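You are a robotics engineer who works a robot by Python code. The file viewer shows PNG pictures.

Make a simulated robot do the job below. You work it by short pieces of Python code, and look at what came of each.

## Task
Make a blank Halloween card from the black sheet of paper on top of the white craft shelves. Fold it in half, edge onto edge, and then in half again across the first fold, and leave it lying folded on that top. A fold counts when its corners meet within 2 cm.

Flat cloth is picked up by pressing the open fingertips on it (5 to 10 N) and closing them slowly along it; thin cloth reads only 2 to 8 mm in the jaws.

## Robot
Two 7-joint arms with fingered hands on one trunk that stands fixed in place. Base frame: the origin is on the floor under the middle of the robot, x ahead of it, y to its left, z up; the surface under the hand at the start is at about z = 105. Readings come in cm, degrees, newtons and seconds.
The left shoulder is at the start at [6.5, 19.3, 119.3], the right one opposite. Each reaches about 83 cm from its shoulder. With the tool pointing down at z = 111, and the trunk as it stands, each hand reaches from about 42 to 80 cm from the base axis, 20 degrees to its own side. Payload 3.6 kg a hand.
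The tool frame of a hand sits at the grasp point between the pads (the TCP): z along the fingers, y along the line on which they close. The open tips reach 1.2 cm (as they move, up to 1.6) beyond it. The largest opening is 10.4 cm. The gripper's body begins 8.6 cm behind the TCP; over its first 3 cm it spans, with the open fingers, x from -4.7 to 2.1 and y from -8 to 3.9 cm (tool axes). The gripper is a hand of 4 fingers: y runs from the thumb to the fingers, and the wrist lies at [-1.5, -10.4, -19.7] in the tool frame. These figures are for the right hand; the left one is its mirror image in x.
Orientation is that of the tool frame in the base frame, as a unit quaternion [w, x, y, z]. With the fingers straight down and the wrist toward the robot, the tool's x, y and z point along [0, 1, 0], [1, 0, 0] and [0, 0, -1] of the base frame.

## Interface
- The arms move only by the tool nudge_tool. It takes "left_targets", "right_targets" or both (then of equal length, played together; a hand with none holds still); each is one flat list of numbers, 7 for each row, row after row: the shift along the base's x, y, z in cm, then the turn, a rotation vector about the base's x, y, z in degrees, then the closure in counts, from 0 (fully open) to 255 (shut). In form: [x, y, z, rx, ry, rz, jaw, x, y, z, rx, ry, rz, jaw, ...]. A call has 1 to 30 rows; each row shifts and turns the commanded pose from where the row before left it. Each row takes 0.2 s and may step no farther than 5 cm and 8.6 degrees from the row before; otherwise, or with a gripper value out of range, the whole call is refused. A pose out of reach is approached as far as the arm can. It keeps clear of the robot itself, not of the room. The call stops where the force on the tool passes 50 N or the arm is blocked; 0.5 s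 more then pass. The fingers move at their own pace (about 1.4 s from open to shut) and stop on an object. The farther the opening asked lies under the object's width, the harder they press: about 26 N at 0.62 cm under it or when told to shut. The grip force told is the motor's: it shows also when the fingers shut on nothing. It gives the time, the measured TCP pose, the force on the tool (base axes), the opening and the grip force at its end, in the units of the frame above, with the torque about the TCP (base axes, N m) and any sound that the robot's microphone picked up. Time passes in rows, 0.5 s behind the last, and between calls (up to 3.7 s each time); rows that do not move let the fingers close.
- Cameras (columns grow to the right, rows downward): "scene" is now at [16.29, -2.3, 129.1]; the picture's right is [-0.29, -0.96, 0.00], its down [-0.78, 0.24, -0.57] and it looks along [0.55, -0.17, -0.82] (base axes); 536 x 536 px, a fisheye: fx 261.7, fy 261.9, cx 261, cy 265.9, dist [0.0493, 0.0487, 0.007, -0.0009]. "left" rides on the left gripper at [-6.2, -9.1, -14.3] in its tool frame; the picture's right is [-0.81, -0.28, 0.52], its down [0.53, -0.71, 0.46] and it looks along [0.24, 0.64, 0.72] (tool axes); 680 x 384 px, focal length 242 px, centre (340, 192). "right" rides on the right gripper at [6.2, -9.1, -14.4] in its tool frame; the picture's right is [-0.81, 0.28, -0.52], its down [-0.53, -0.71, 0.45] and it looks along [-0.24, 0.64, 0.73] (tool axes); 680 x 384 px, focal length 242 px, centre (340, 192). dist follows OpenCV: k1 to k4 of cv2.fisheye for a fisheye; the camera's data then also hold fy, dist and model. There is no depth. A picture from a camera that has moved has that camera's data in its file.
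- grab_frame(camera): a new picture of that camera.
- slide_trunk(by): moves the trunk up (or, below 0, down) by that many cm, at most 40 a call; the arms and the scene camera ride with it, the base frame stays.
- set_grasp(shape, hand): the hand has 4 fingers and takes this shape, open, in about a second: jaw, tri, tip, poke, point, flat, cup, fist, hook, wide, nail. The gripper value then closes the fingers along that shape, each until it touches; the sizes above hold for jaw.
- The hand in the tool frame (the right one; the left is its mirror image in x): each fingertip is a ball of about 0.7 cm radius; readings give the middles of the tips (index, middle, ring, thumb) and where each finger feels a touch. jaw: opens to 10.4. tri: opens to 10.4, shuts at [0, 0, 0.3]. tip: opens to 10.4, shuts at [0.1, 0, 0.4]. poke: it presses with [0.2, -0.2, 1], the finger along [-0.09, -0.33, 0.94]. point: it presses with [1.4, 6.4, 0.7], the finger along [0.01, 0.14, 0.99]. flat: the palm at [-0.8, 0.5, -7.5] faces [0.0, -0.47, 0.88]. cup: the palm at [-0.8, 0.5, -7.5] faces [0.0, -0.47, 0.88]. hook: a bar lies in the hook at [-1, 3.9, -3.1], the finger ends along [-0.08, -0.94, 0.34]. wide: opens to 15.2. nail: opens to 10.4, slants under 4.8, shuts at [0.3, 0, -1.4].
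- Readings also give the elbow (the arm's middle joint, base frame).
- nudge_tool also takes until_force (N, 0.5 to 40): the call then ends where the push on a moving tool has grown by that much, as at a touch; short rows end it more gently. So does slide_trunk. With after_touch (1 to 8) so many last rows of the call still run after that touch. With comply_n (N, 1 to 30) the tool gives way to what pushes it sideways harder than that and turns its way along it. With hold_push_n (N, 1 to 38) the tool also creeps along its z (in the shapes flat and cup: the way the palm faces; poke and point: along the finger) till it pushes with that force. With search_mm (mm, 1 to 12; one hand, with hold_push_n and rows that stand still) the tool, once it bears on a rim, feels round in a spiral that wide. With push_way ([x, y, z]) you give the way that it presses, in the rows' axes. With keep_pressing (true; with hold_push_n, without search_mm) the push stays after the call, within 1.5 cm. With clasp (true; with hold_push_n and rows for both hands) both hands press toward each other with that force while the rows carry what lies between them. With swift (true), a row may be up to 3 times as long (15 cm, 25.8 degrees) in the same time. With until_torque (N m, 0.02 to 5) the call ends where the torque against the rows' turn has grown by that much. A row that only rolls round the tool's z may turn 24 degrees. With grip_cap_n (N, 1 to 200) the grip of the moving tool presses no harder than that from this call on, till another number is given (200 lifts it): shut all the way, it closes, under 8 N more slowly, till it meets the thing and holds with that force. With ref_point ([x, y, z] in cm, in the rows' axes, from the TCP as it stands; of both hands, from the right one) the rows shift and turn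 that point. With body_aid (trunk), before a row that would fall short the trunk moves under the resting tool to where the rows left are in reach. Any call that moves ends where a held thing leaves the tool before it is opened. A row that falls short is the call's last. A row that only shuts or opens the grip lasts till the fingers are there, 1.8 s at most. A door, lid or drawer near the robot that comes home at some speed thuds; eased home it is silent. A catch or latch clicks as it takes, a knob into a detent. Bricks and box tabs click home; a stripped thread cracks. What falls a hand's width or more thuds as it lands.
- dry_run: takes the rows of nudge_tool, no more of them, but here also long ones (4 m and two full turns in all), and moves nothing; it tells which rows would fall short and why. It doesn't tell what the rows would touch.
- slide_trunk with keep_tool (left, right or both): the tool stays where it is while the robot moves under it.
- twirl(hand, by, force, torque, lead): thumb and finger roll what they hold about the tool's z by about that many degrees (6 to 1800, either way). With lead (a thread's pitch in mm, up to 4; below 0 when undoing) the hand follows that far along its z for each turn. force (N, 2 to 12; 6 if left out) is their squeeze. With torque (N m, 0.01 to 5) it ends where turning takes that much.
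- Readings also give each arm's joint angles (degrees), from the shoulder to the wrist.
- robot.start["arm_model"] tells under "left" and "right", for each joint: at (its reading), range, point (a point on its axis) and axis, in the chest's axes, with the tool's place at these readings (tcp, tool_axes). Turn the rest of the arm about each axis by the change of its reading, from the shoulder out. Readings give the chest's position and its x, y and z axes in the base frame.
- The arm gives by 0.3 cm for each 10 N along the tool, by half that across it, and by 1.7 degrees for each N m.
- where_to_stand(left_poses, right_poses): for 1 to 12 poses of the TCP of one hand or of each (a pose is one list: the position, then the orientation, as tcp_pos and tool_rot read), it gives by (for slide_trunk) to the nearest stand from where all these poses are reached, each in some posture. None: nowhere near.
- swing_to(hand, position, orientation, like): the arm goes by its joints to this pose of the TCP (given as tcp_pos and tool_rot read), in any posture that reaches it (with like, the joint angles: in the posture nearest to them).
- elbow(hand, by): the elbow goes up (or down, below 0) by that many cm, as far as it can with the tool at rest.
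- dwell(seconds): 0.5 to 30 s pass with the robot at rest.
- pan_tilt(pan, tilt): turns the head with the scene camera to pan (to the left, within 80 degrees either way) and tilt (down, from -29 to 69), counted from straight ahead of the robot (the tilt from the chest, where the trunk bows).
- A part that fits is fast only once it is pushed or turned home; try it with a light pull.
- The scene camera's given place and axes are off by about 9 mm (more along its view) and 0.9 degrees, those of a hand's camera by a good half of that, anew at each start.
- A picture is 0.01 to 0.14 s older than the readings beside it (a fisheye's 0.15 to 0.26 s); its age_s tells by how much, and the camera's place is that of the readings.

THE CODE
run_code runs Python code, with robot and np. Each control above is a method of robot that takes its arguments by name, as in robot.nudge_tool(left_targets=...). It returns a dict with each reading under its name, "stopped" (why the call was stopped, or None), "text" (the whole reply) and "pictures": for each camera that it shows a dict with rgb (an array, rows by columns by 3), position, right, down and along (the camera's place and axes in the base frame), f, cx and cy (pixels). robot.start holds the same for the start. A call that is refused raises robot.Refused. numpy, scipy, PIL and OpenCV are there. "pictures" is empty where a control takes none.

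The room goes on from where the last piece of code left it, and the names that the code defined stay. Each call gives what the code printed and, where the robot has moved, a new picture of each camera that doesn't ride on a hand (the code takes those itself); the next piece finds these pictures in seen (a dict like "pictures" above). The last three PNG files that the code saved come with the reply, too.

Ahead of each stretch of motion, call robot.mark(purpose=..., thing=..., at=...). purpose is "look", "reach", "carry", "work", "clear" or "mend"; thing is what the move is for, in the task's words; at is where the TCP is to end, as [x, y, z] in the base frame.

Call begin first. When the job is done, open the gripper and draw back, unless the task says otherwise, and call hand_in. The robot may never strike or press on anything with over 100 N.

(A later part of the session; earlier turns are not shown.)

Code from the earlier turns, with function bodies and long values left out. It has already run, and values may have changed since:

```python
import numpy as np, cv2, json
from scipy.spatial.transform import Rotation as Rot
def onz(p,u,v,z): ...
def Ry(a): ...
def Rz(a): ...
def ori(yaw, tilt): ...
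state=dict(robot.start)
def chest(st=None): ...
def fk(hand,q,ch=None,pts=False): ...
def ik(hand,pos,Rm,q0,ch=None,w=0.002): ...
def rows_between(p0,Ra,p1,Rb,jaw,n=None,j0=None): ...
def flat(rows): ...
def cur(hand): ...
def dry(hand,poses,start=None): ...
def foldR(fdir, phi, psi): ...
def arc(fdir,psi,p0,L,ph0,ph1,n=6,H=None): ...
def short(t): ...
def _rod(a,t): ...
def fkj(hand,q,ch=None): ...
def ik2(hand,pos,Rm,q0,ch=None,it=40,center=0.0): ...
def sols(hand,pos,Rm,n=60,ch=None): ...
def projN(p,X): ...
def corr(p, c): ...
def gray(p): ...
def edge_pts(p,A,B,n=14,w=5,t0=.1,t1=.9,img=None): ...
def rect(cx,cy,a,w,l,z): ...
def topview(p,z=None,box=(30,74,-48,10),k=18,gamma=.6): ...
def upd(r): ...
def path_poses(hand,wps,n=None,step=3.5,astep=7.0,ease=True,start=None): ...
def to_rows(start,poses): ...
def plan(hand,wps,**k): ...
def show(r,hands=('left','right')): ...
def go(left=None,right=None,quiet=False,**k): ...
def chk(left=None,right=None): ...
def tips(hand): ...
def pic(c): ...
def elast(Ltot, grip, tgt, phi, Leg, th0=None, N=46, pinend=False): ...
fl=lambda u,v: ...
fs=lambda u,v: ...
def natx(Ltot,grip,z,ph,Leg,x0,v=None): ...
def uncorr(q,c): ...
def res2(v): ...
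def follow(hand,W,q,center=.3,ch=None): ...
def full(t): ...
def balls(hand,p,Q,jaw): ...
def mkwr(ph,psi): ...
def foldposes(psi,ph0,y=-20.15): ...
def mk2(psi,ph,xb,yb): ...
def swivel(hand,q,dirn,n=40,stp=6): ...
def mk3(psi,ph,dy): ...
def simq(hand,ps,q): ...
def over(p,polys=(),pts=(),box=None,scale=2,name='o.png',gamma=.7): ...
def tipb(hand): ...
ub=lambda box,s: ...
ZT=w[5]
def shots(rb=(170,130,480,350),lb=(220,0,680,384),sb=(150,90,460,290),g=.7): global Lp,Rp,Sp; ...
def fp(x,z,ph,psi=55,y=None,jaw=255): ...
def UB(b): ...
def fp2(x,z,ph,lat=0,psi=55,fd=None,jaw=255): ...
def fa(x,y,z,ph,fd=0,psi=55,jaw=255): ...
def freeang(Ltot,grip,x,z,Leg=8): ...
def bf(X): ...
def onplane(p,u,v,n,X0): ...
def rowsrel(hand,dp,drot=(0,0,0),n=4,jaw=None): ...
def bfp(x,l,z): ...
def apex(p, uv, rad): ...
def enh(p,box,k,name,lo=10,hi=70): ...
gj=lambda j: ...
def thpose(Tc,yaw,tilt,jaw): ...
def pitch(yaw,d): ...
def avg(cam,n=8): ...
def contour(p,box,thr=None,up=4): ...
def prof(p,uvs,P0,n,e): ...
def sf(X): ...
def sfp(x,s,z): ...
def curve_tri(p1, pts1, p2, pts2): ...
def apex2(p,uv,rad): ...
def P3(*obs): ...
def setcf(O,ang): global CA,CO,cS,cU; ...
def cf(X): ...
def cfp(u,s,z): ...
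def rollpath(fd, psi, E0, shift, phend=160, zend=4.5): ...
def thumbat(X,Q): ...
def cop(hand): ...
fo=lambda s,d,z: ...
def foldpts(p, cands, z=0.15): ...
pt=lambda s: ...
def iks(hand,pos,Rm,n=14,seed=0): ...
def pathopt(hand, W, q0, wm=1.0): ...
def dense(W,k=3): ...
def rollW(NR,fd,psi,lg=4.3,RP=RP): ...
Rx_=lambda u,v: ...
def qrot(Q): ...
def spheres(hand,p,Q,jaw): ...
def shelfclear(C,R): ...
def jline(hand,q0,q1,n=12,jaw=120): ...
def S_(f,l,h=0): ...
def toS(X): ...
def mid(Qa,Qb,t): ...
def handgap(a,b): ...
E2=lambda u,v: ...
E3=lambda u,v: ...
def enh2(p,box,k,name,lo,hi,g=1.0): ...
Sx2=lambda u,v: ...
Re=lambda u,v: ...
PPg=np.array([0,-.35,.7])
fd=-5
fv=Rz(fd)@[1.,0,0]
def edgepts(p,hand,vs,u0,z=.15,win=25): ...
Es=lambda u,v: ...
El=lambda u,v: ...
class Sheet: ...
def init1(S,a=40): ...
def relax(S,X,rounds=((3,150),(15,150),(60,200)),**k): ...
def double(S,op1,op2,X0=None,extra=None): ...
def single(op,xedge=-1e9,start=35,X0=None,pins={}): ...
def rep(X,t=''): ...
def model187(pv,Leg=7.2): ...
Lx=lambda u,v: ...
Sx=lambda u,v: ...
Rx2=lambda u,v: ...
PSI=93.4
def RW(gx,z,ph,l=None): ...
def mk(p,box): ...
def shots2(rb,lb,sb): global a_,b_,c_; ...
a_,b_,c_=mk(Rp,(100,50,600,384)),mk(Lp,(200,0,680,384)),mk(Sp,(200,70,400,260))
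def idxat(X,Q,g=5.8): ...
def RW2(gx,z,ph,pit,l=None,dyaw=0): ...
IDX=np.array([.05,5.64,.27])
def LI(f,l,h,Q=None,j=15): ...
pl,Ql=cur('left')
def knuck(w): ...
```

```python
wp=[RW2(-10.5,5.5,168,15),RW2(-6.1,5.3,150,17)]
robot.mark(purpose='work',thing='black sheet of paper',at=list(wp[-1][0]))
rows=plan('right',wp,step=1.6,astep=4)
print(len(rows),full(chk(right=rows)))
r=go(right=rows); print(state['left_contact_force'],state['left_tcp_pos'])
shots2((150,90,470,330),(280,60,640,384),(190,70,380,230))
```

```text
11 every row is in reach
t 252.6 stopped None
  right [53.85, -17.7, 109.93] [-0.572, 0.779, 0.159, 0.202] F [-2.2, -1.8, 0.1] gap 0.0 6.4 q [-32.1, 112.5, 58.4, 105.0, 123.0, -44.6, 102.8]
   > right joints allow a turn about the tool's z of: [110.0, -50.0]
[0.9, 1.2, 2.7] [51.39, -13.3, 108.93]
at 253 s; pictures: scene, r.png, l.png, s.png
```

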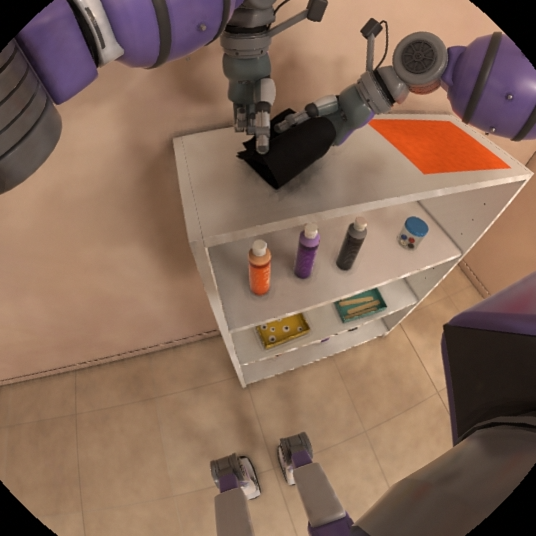

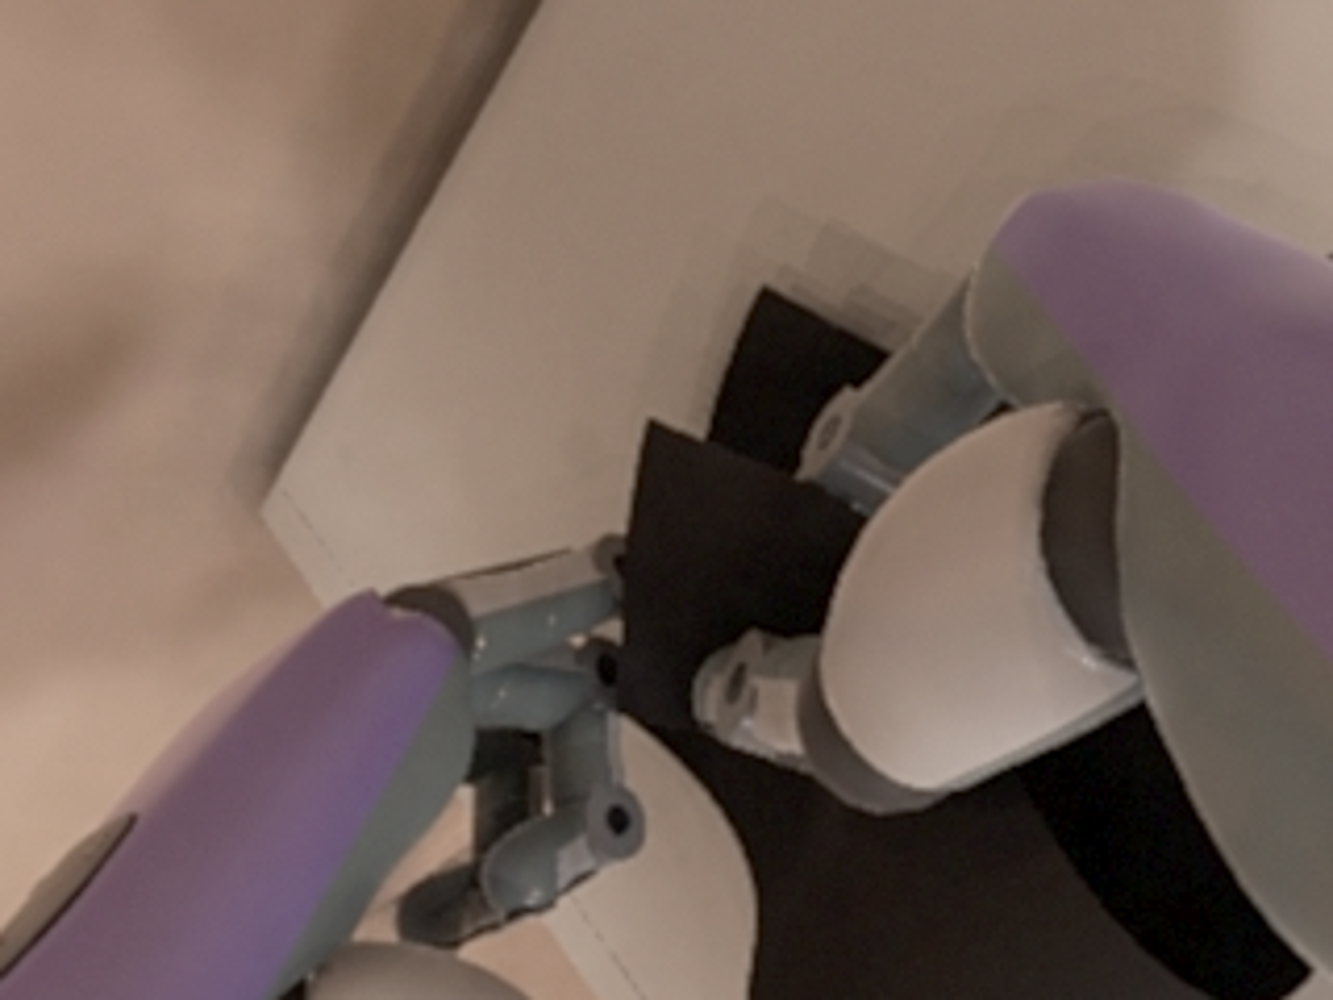

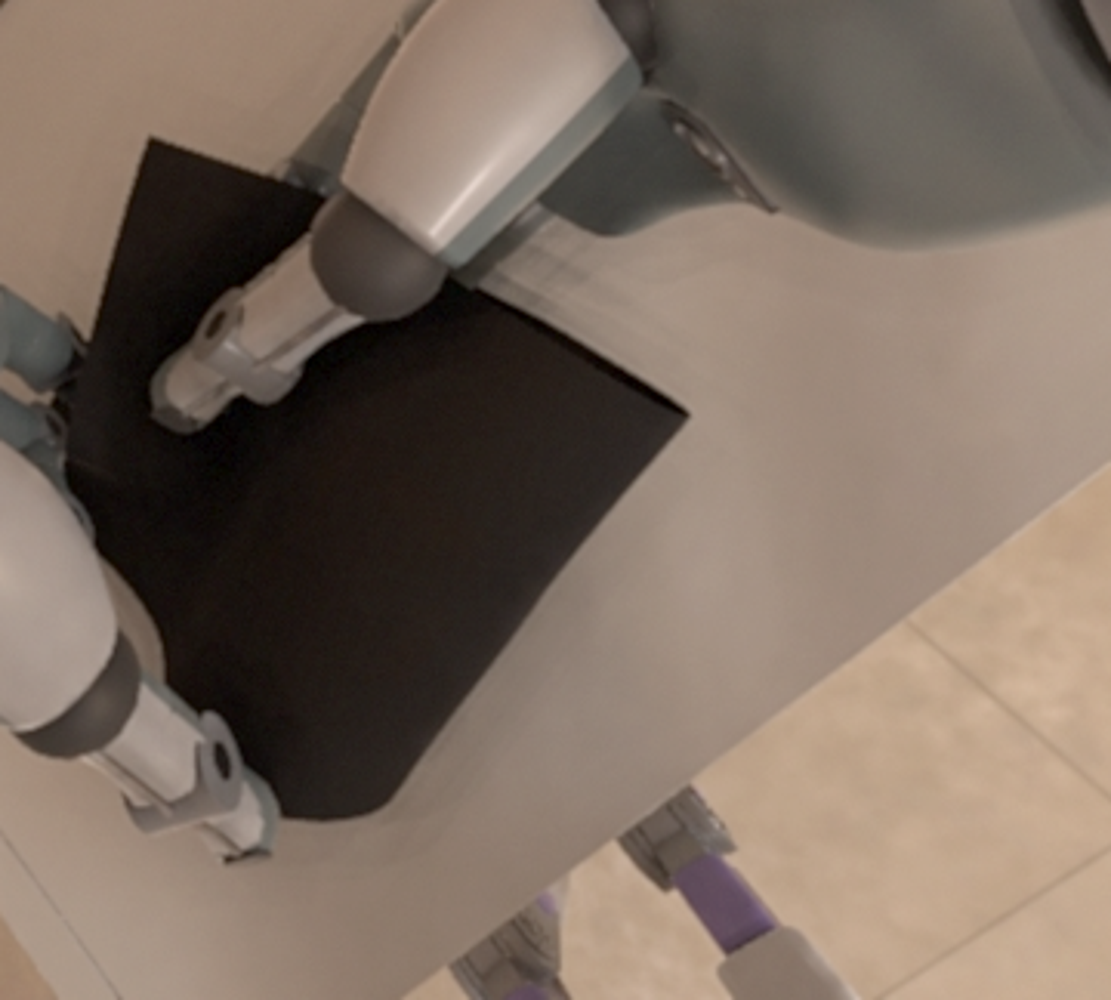

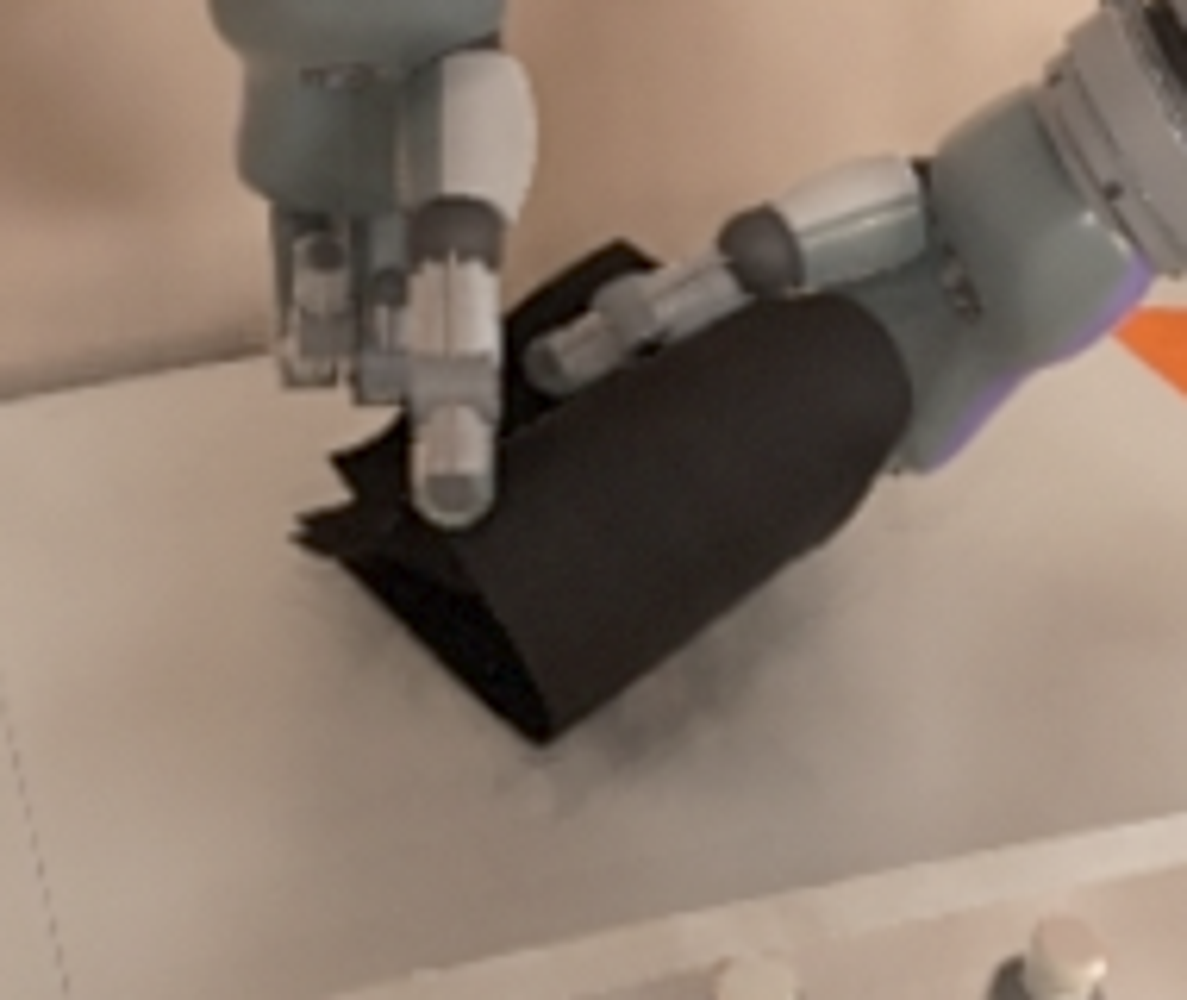

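```python
for nm,obs in [('flap NL',[a_(652,420),b_(151,138),c_(622,238)]),('flap NL2',[a_(652,420),b_(151,138)]),('loop R',[a_(1310,972),b_(690,413)])]:
    X,e=P3(*obs); print(nm,toS(X),e)
for h in (0,1,2,3,4): print(h,'NR',toS(onz(*a_(765,288),ZT+h)),' c1',toS(onz(*c_(331,458),ZT+h)),' c2',toS(onz(*c_(297,518),ZT+h)),' c3',toS(onz(*c_(292,538),ZT+h)),' apexL',toS(onz(*c_(543,745),ZT+h)))
print([toS(x) for x in tips('left')]); print([toS(x) for x in tips('right')])
print(state['text'])
Ra=avg('right'); La=avg('left'); Sa=avg('scene')
enh2(Ra,(230,130,480,384),4,'r.png',5,70,.8); enh2(La,(280,80,530,350),4,'l.png',5,70,.8); enh2(Sa,(225,95,350,200),9,'s.png',5,70,.8)
```

```text
flap NL [-2.32  1.95  7.49] [0.14, 0.09, 0.08]
flap NL2 [-2.29  2.    7.46] [0.11, 0.11]
loop R [-12.65  -1.54   8.03] [0.07, 0.07]
0 NR [0.44 3.04 0.  ]  c1 [0.65 9.66 0.  ]  c2 [-2.72 11.24  0.  ]  c3 [-3.8  11.55  0.  ]  apexL [-14.76   7.22   0.  ]
1 NR [0.11 2.51 1.  ]  c1 [-1.23  9.94  1.  ]  c2 [-4.46 11.44  1.  ]  c3 [-5.5  11.75  1.  ]  apexL [-16.    7.6   1. ]
2 NR [-0.21  1.99  2.  ]  c1 [-3.11 10.21  2.  ]  c2 [-6.2  11.65  2.  ]  c3 [-7.19 11.94  2.  ]  apexL [-17.25   7.97   2.  ]
3 NR [-0.54  1.47  3.  ]  c1 [-4.98 10.49  3.  ]  c2 [-7.94 11.86  3.  ]  c3 [-8.89 12.14  3.  ]  apexL [-18.49   8.34   3.  ]
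4 NR [-0.86  0.95  4.  ]  c1 [-6.86 10.76  4.  ]  c2 [-9.68 12.07  4.  ]  c3 [-10.58  12.33   4.  ]  apexL [-19.73   8.72   4.  ]
[array([-4.19,  7.57,  1.11]), array([-6.63,  8.97,  8.31]), array([-6.3 , 10.61,  9.18]), array([-13.82,   9.11,   6.85])]
[array([-5.29,  4.64,  4.93]), array([-6.8 ,  4.35,  4.1 ]), array([-8.43,  4.04,  3.78]), array([-6.56,  4.73,  5.85])]
time: 252.6
left_tcp_pos: [51.39, -13.3, 108.93]
left_tool_rot: [-0.205, 0.755, 0.6, -0.167]
left_contact_force: [0.9, 1.2, 2.7]
left_still pressing with: 4
left_ft_torque: [-0.06, -0.15, 0.0]
left_finger_gap: 9.16
left_grip_force: 0.0
left_shape: tip
left_fingertips: [[-0.14, 5.65, 0.19], [0.86, -0.27, -4.67], [2.52, -0.63, -5.48], [0.01, -5.66, 0.23]]
left_joint angles: [130.7, -9.6, -88.7, 49.0, -82.8, 93.8, -133.8]
left_elbow: [35.99, 11.01, 126.6]
right_tcp_pos: [53.85, -17.7, 109.93]
right_tool_rot: [-0.572, 0.779, 0.159, 0.202]
right_contact_force: [-2.2, -1.8, 0.1]
right_ft_torque: [-0.05, 0.04, 0.02]
right_finger_gap: 0.0
right_grip_force: 6.4
right_shape: jaw
right_fingertips: [[0.58, 0.47, 0.5], [-1.16, 0.47, 0.37], [-2.76, -0.01, 0.07], [-0.05, -0.95, 0.28]]
right_joint angles: [-32.1, 112.5, 58.4, 105.0, 123.0, -44.6, 102.8]
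right_elbow: [19.68, -47.09, 124.65]
right joints allow a turn about the tool's z of: [110.0, -50.0]
trunk travel left (down, up): [-42.0, 11.7]
chest position: [4.79, -0.07, 119.75]
chest axes: [[0.8958, 0.0, -0.4444], [0.0, 1.0, 0.0], [0.4444, 0.0, 0.8958]]
head pan, tilt: [-16.8, 54.9]
at 253 s; pictures: r.png, l.png, s.png
```

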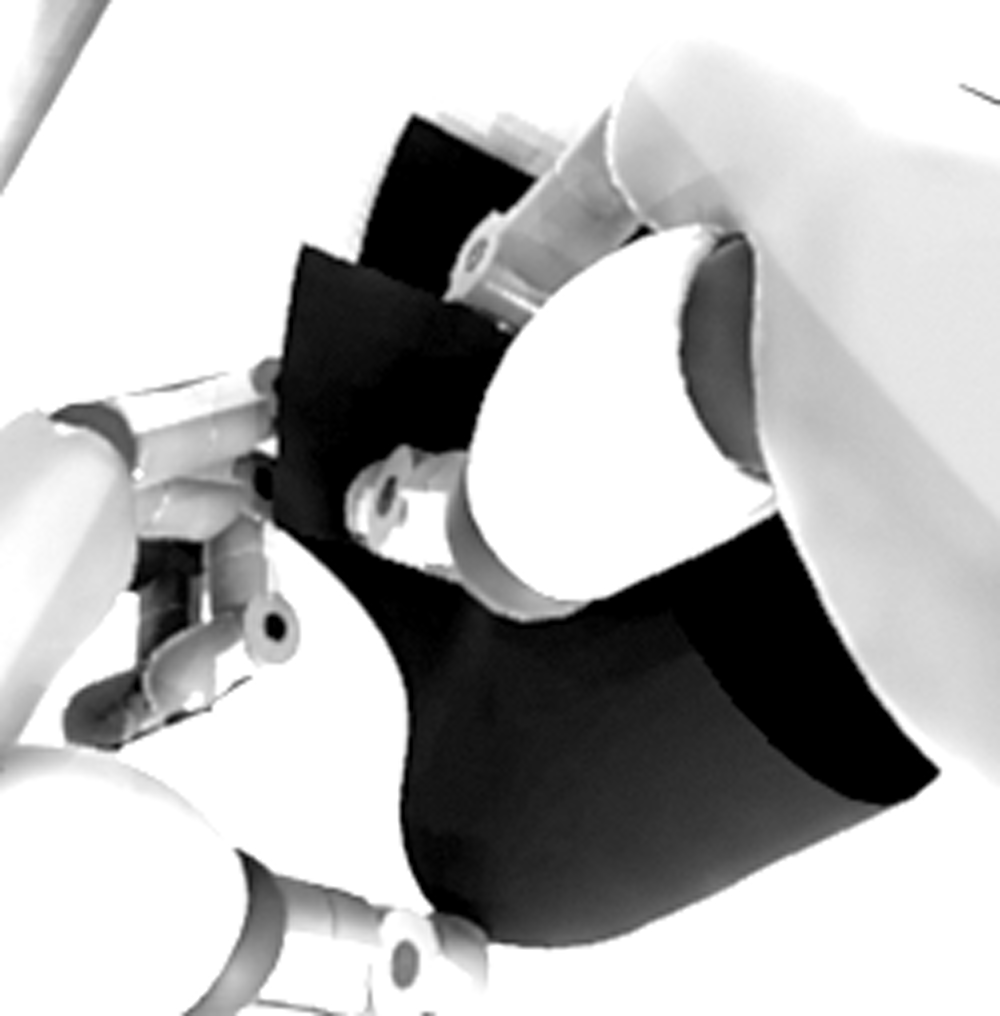

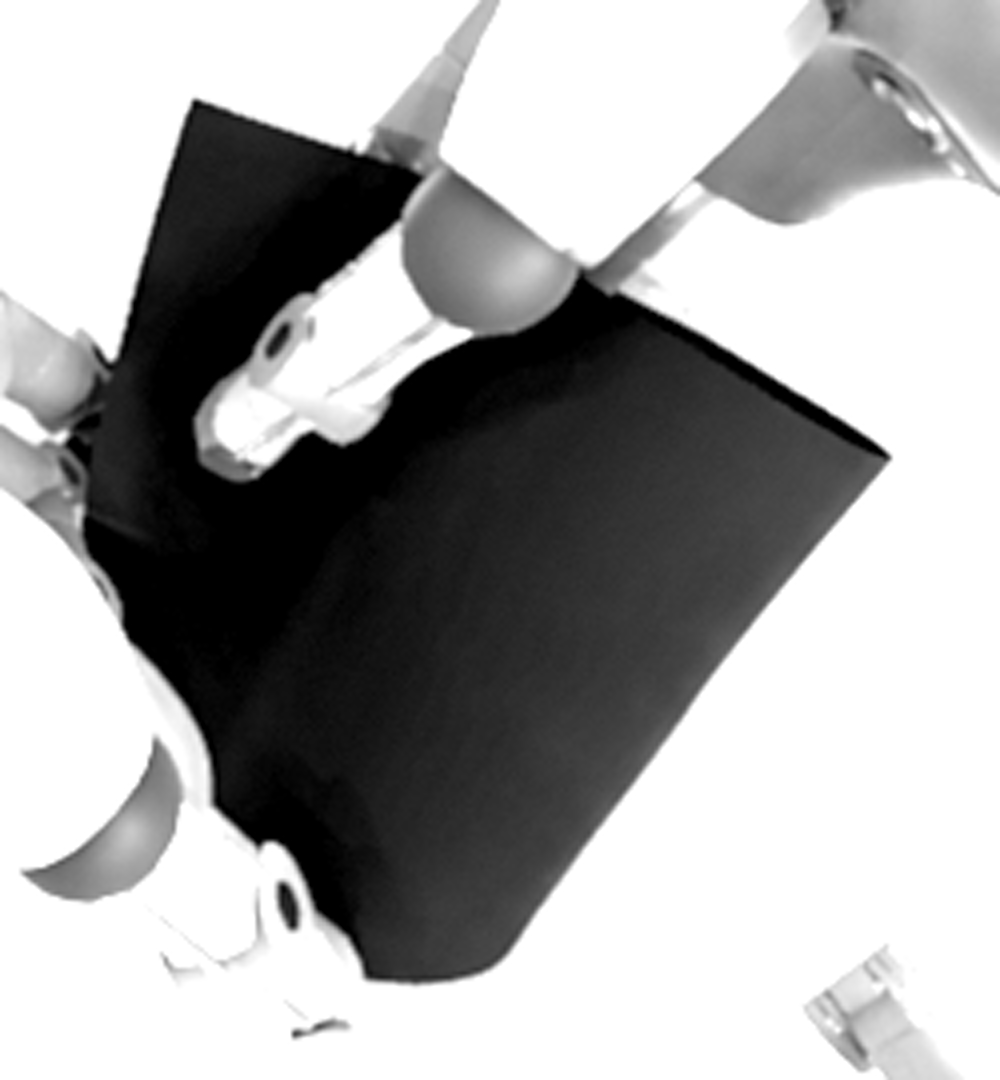

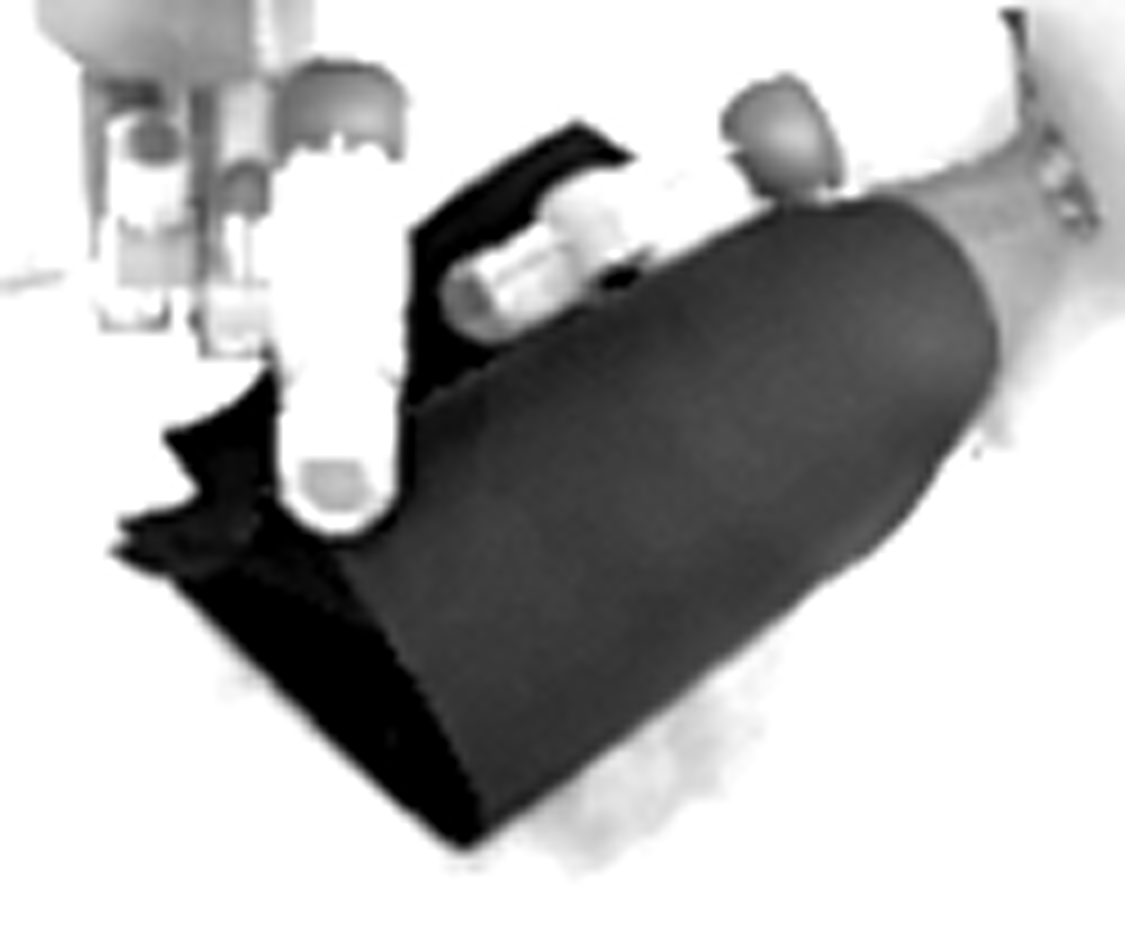

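```python
def ea(u,v,box=(230,130),k=4,p=None): return (p,box[0]+(u+.5)/k-.5,box[1]+(v+.5)/k-.5)
A=lambda u,v: ea(u,v,(230,130),4,Ra); B=lambda u,v: ea(u,v,(280,80),4,La); C=lambda u,v: ea(u,v,(225,95),9,Sa)
X,e=P3(A(272,522),B(88,517)); print('kink',toS(X),e)
X,e=P3(A(264,484),B(72,467)); print('mid PIP',toS(X),e, ((X-cur('left')[0])@cur('left')[1]).round(2))
X,e=P3(A(268,375),B(103,348)); print('idx PIP',toS(X),e, ((X-cur('left')[0])@cur('left')[1]).round(2))
# curve of the flap's left silhouette
for uv in [(330,565),(385,630),(408,700),(403,820),(430,900)]:
    print(uv,[toS(onz(*A(*uv),ZT+h)) for h in (1,3,5)])
for X in [S_(-5,10.5,3),S_(-6.9,10.8,4),S_(-3.1,10.2,2),S_(-3.3,11.4,.3)]:
    print(toS(X),((projN(Ra,X)-[230,130]+.5)*4).round(),((projN(La,X)-[280,80]+.5)*4).round())
```

```text
kink [-5.51  8.6   5.19] [0.24, 0.24]
mid PIP [-4.69  8.21  5.23] [0.13, 0.13] [ 0.39  3.05 -3.05]
idx PIP [-3.15  6.39  5.12] [0.28, 0.28] [-1.19  4.63 -3.86]
(330, 565) [array([-6.93, 12.48,  1.  ]), array([-6.82, 10.37,  3.  ]), array([-6.71,  8.25,  5.  ])]
(385, 630) [array([-9.08, 12.13,  1.  ]), array([-8.74, 10.05,  3.  ]), array([-8.4 ,  7.97,  5.  ])]
(408, 700) [array([-10.89,  12.85,   1.  ]), array([-10.35,  10.69,   3.  ]), array([-9.82,  8.54,  5.  ])]
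(403, 820) [array([-13.58,  15.54,   1.  ]), array([-12.75,  13.09,   3.  ]), array([-11.92,  10.64,   5.  ])]
(430, 900) [array([-15.75,  16.38,   1.  ]), array([-14.69,  13.84,   3.  ]), array([-13.63,  11.31,   5.  ])]
[-5.  10.5  3. ] [284. 503.] [ 48. 546.]
[-6.9 10.8  4. ] [295. 597.] [ 67. 633.]
[-3.1 10.2  2. ] [274. 417.] [ 32. 470.]
[-3.3 11.4  0.3] [293. 423.] [ 38. 508.]
at 253 s; pictures: none, as the robot has not moved
```

```python
pr,Qr=cur('right')
w0=RW2(-15.5,5.7,170,15)
t0=w0[1].T@(S_(-12.84,.46,6.97)-w0[0]); t1=Qr.T@(S_(-2.3,2.0,7.46)-pr)
print(t0.round(2),t1.round(2))
a0=np.degrees(np.arctan2(*(t0-PPg)[[2,0]])); a1=np.degrees(np.arctan2(*(t1-PPg)[[2,0]])); print(a0,a1,a1-a0)
print('FL0',(w0[1].T@(S_(-12.7,11.4,5.6)-w0[0])).round(2))
def RW3(gx,z,ph,pit,l,dpsi,dyaw=0):
    Q=Rz(dyaw)@Rot.from_rotvec(-fv*np.radians(pit)).as_matrix()@foldR(fd,ph,PSI+dpsi); return (S_(gx,l,z)-Q@PPg,Q,255)
for dpsi in (-24,24):
    w=RW3(-8.6,4.6,160,24,5.6,dpsi); print(dpsi,toS(w[0]+w[1]@t1),knuck(w))
w=RW3(-8.6,4.6,160,24,5.6,0); print(toS(w[0]+w[1]@t0),knuck(w))
```

```text
[ 2.9   0.06 -3.85] [ 4.17  0.54 -2.56]
-57.455631297219185 -38.017851552289656 19.43777974492953
FL0 [ 2.65 -1.4   7.08]
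-24 [-3.54  4.51  6.06] (np.float64(1.96), 9, array([-9.38,  0.87,  2.86]))
24 [-6.22  1.16  6.48] (np.float64(0.05), 10, array([-12.25,   0.57,   1.  ]))
[-5.99  1.5   6.99] (np.float64(1.11), 9, array([-10.6 ,   1.69,   2.01]))
at 253 s; pictures: none, as the robot has not moved
```

```python
pl,Ql=cur('left')
QU=ori(-13,0)
def tipdist(j): return 11.39-(j-15)*0.0416
def IDXj(j): return np.array([0.05,5.64-(j-15)*0.0208,0.27])
def LI2(f,l,h,Q,j): return (S_(f,l,h)-Q@IDXj(j),Q,j)
lu=LI2(-4.23,7.77,0.8,QU,62)
for z,ph,pit in [(4.6,165,26),(4.6,170,26),(5.0,165,26),(4.6,165,30),(4.3,168,32),(5.0,170,22)]:
    w=RW3(-8.7,z,ph,pit,11.6-6.8*np.cos(np.radians(pit)),21)
    print(z,ph,pit,knuck(w),'gap',handgap((pl,Ql,15),w),handgap(lu,w),'NL',toS(w[0]+w[1]@t1))
    print('   ',full(chk(right=plan('right',[w]))))
print(full(chk(left=plan('left',[lu]))))
```

```text
4.6 165 26 (np.float64(0.67), 9, array([-11.7 ,   2.69,   1.57])) gap (np.float64(2.3), (np.int64(19), np.int64(19))) (np.float64(2.5), (np.int64(19), np.int64(15))) NL [-6.1   1.17  6.45]
    every row is in reach
4.6 170 26 (np.float64(0.92), 9, array([-12.03,   2.81,   1.82])) gap (np.float64(2.1), (np.int64(19), np.int64(19))) (np.float64(2.2), (np.int64(19), np.int64(17))) NL [-6.13  1.07  6.25]
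    every row is in reach
5.0 165 26 (np.float64(1.07), 9, array([-11.7 ,   2.69,   1.97])) gap (np.float64(2.2), (np.int64(19), np.int64(19))) (np.float64(2.3), (np.int64(19), np.int64(15))) NL [-6.1   1.17  6.85]
    every row is in reach
4.6 165 30 (np.float64(0.88), 9, array([-11.7 ,   2.71,   1.78])) gap (np.float64(0.9), (np.int64(19), np.int64(19))) (np.float64(1.6), (np.int64(19), np.int64(17))) NL [-6.1   1.53  6.75]
    every row is in reach
4.3 168 32 (np.float64(0.82), 9, array([-11.9 ,   2.82,   1.72])) gap (np.float64(0.1), (np.int64(19), np.int64(19))) (np.float64(0.9), (np.int64(19), np.int64(17))) NL [-6.11  1.66  6.48]
    every row is in reach
5.0 170 22 (np.float64(1.07), 10, array([-13.05,   0.42,   2.02])) gap (np.float64(3.3), (np.int64(19), np.int64(19))) (np.float64(2.7), (np.int64(13), np.int64(8))) NL [-6.13  0.77  6.34]
    every row is in reach
every row is in reach
at 253 s; pictures: scene
```

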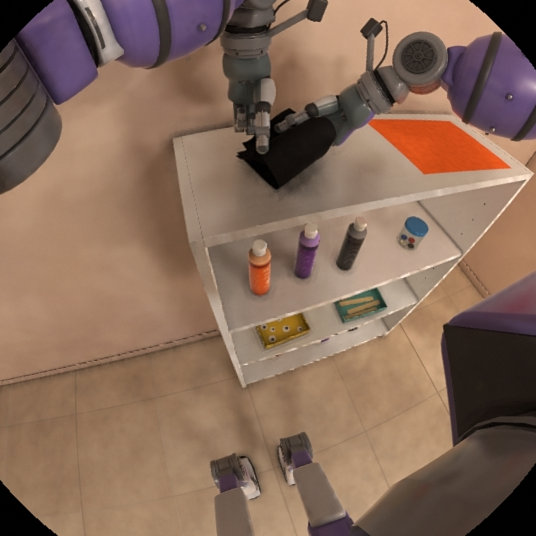

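```python
wp=[RW3(-8.2,5.2,157,20,4.7,8),RW3(-8.7,4.9,166,25,5.4,21)]
robot.mark(purpose='mend',thing='black sheet of paper',at=list(wp[-1][0]))
rows=plan('right',wp,step=1.2,astep=4)
print(len(rows),full(chk(right=rows)))
r=go(right=rows); print(state['left_contact_force'],state['left_tcp_pos'],toS(tips('left')[0]))
shots2((150,90,470,330),(280,60,640,384),(190,70,380,230))
```

```text
9 every row is in reach
t 255.2 stopped None
  right [50.96, -17.07, 109.61] [-0.532, 0.803, -0.049, 0.265] F [-0.9, 0.2, 0.8] gap 0.0 6.2 q [-21.3, 109.3, 51.3, 124.2, 93.1, -45.2, 158.2]
   > right joints allow a turn about the tool's z of: [90.0, -70.0]
[0.6, 0.5, 2.0] [51.31, -13.31, 108.8] [-5.02  7.79  1.08]
at 255 s; pictures: scene, r.png, l.png, s.png
```

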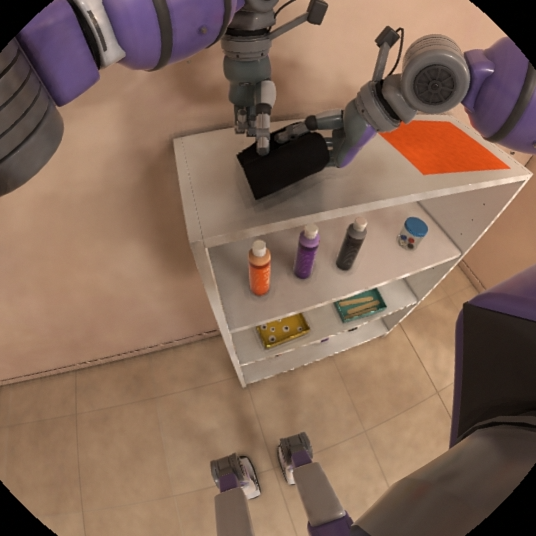

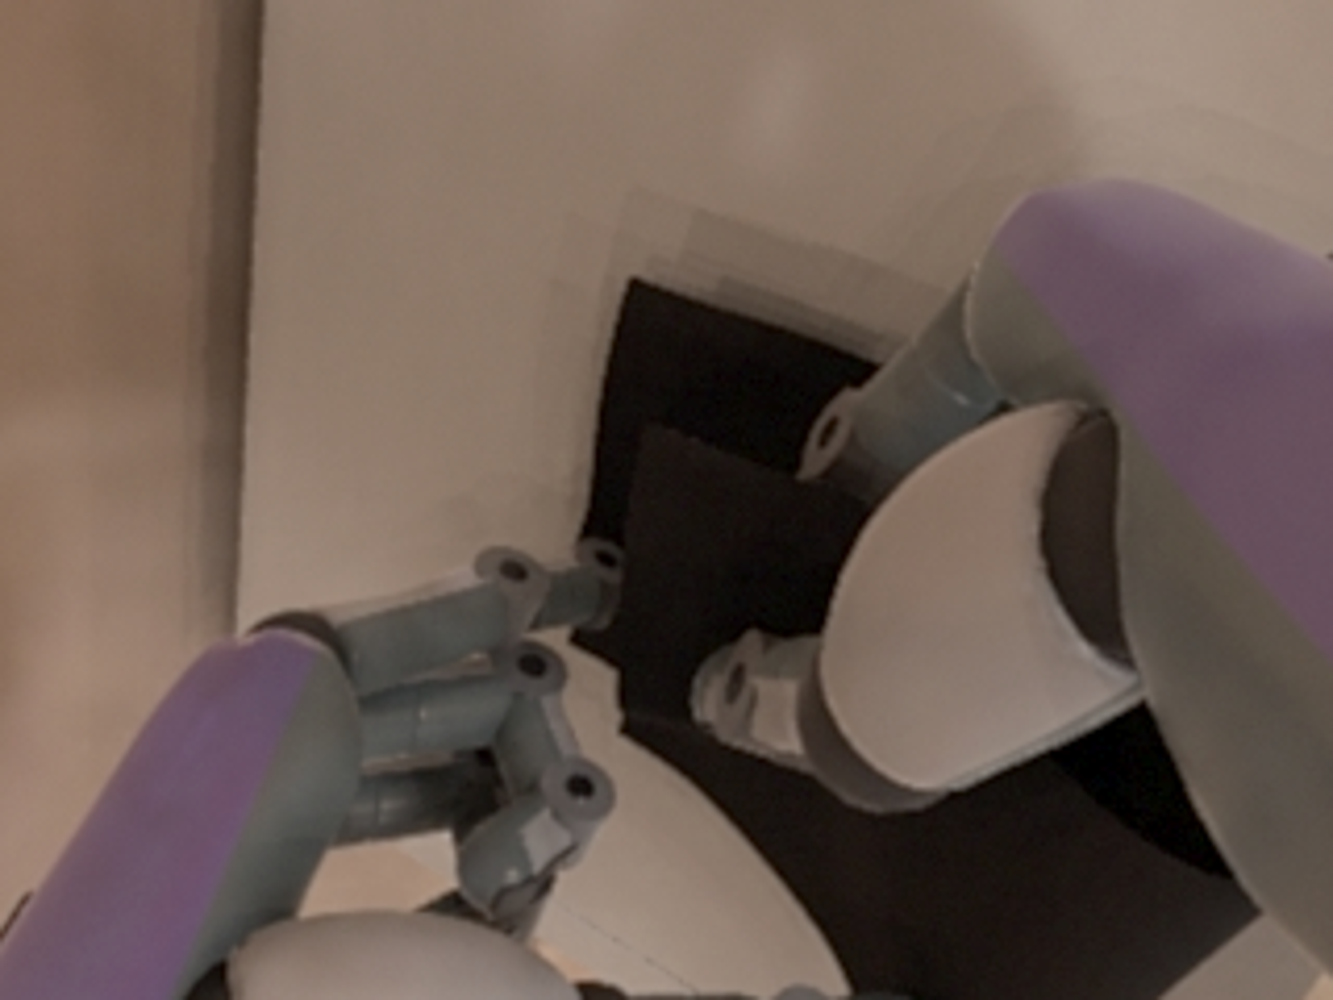

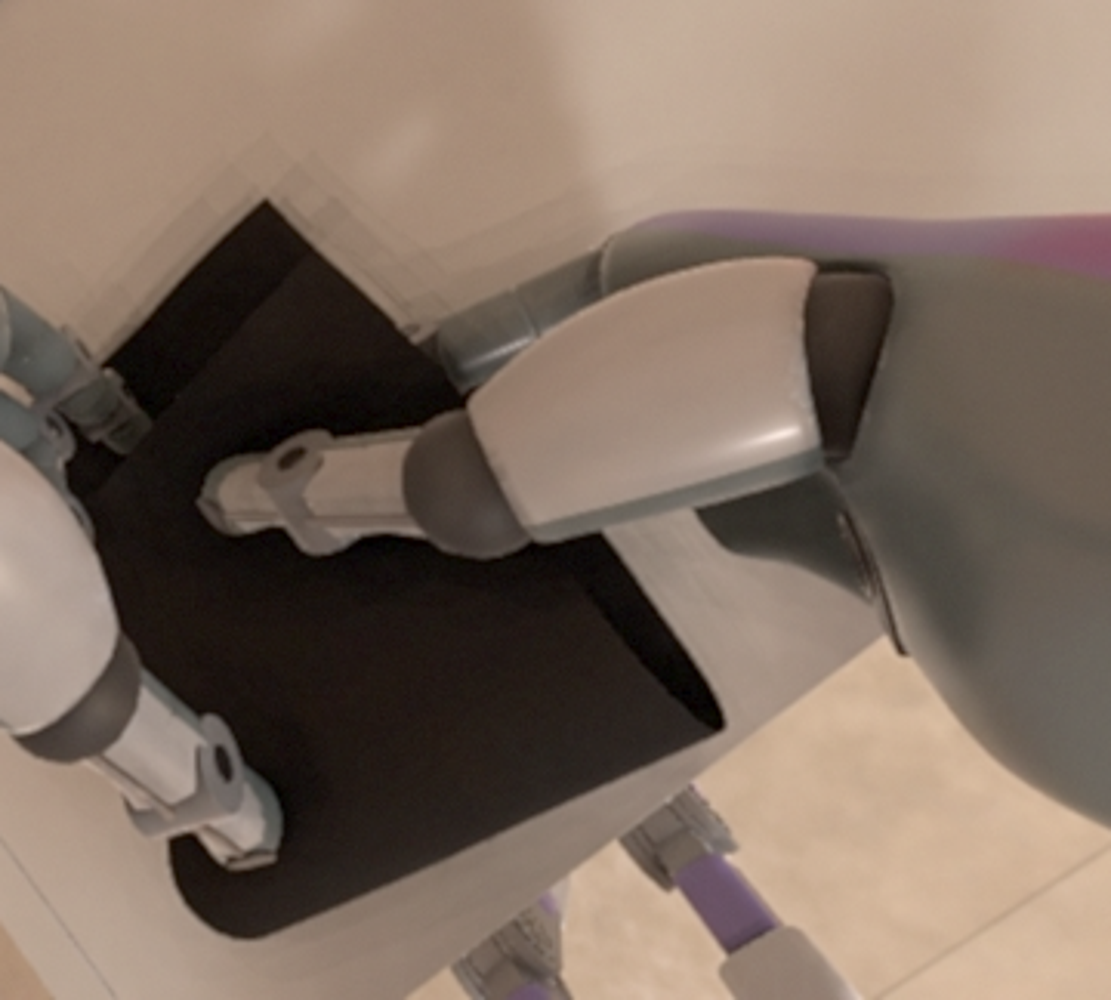

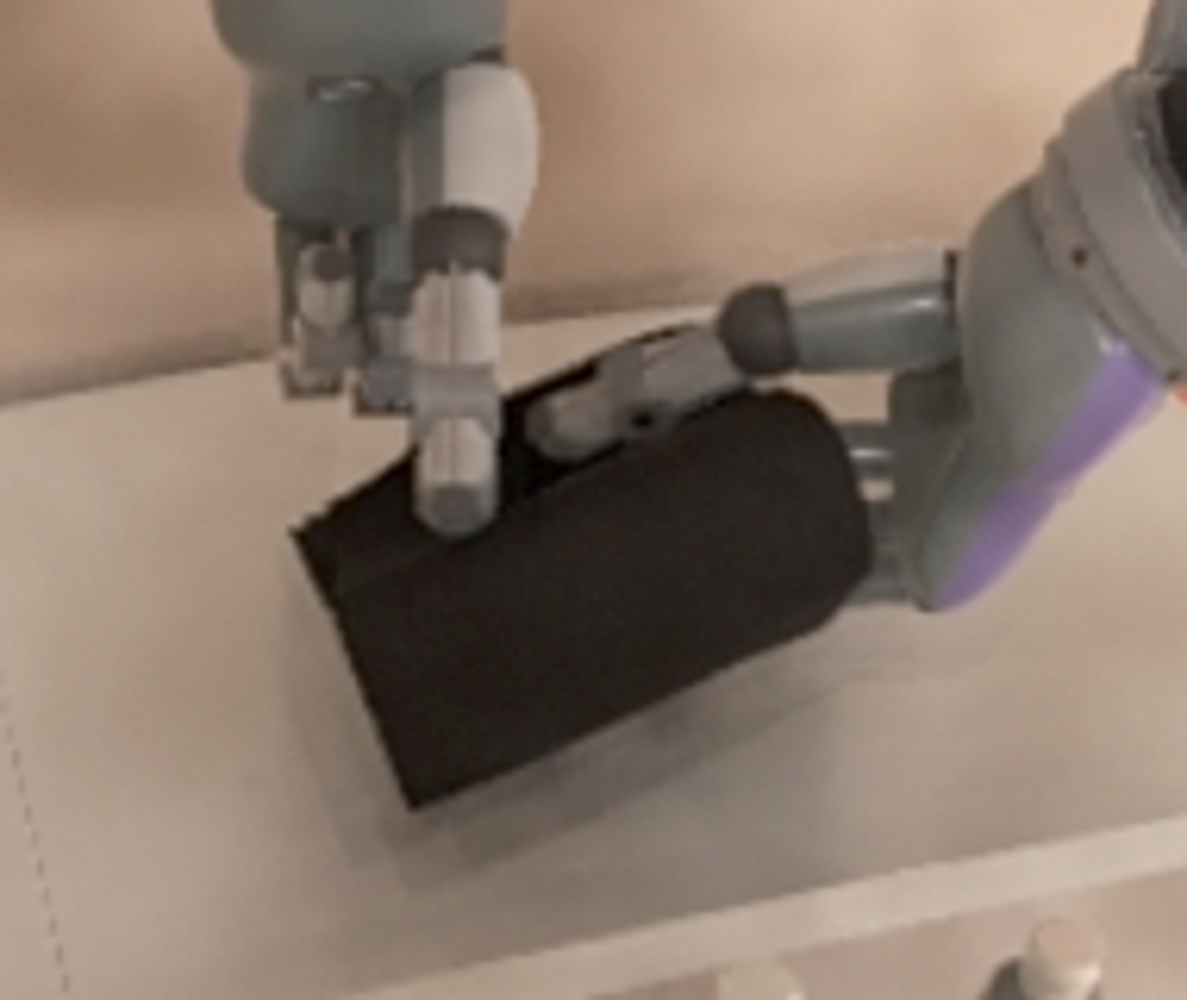

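```python
print(state['text'])
Ra=avg('right'); La=avg('left'); Sa=avg('scene')
enh2(Ra,(260,130,480,350),4,'r.png',5,70,.8); enh2(La,(280,100,530,370),4,'l.png',5,70,.8); enh2(Sa,(225,105,350,210),9,'s.png',5,70,.8)
for nm,obs in [('flap NL',[a_(650,423),b_(316,250)]),('NR',[a_(632,278),b_(266,200)])]:
    X,e=P3(*obs); print(nm,toS(X),e)
print('FR',[toS(onz(*a_(569,638),ZT+h)) for h in (.2,.6,1)],[toS(onz(*a_(615,668),ZT+h)) for h in (.2,.6,1)])
print('edge',[toS(onz(*a_(585,535),ZT+h)) for h in (.2,.6,1)],[toS(onz(*b_(103,362),ZT+h)) for h in (.2,.6,1)])
X,e=P3(a_(622,733),c_(290,532)); print('FL',toS(X),e)
X,e=P3(a_(622,733),c_(300,523)); print('FL',toS(X),e)
```

```text
time: 255.2
left_tcp_pos: [51.31, -13.31, 108.8]
left_tool_rot: [-0.206, 0.755, 0.599, -0.168]
left_contact_force: [0.6, 0.5, 2.0]
left_still pressing with: 4
left_ft_torque: [-0.06, -0.09, 0.01]
left_finger_gap: 9.17
left_grip_force: 0.1
left_shape: tip
left_fingertips: [[-0.01, 4.93, 0.49], [0.94, -0.39, -4.7], [2.52, -0.63, -5.48], [0.01, -5.66, 0.23]]
left_joint angles: [130.3, -9.7, -88.9, 49.1, -82.9, 93.5, -133.8]
left_elbow: [35.88, 11.41, 126.47]
right_tcp_pos: [50.96, -17.07, 109.61]
right_tool_rot: [-0.532, 0.803, -0.049, 0.265]
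right_contact_force: [-0.9, 0.2, 0.8]
right_ft_torque: [-0.02, 0.02, 0.03]
right_finger_gap: 0.0
right_grip_force: 6.2
right_shape: jaw
right_fingertips: [[0.58, 0.47, 0.5], [-1.16, 0.47, 0.37], [-2.76, -0.01, 0.07], [0.03, -1.01, 0.24]]
right_joint angles: [-21.3, 109.3, 51.3, 124.2, 93.1, -45.2, 158.2]
right_elbow: [17.02, -47.98, 126.07]
right joints allow a turn about the tool's z of: [90.0, -70.0]
trunk travel left (down, up): [-42.0, 11.7]
chest position: [4.65, -0.04, 119.91]
chest axes: [[0.8971, 0.0, -0.4418], [0.0, 1.0, 0.0], [0.4418, 0.0, 0.8971]]
head pan, tilt: [-16.8, 54.9]
flap NL [-6.48  0.89  7.05] [0.0, 0.0]
NR [-3.42  0.74  2.81] [0.04, 0.04]
FR [array([-3.21, 11.68,  0.2 ]), array([-3.39, 11.3 ,  0.6 ]), array([-3.57, 10.93,  1.  ])] [array([-4.69, 11.71,  0.2 ]), array([-4.84, 11.33,  0.6 ]), array([-4.98, 10.96,  1.  ])]
edge [array([-2.78,  8.55,  0.2 ]), array([-2.97,  8.24,  0.6 ]), array([-3.16,  7.93,  1.  ])] [array([-2.76,  7.48,  0.2 ]), array([-2.91,  7.37,  0.6 ]), array([-3.05,  7.26,  1.  ])]
FL [-6.01 11.86  1.7 ] [0.06, 0.06]
FL [-6.09 11.58  1.98] [0.05, 0.05]
at 258 s; pictures: r.png, l.png, s.png
```

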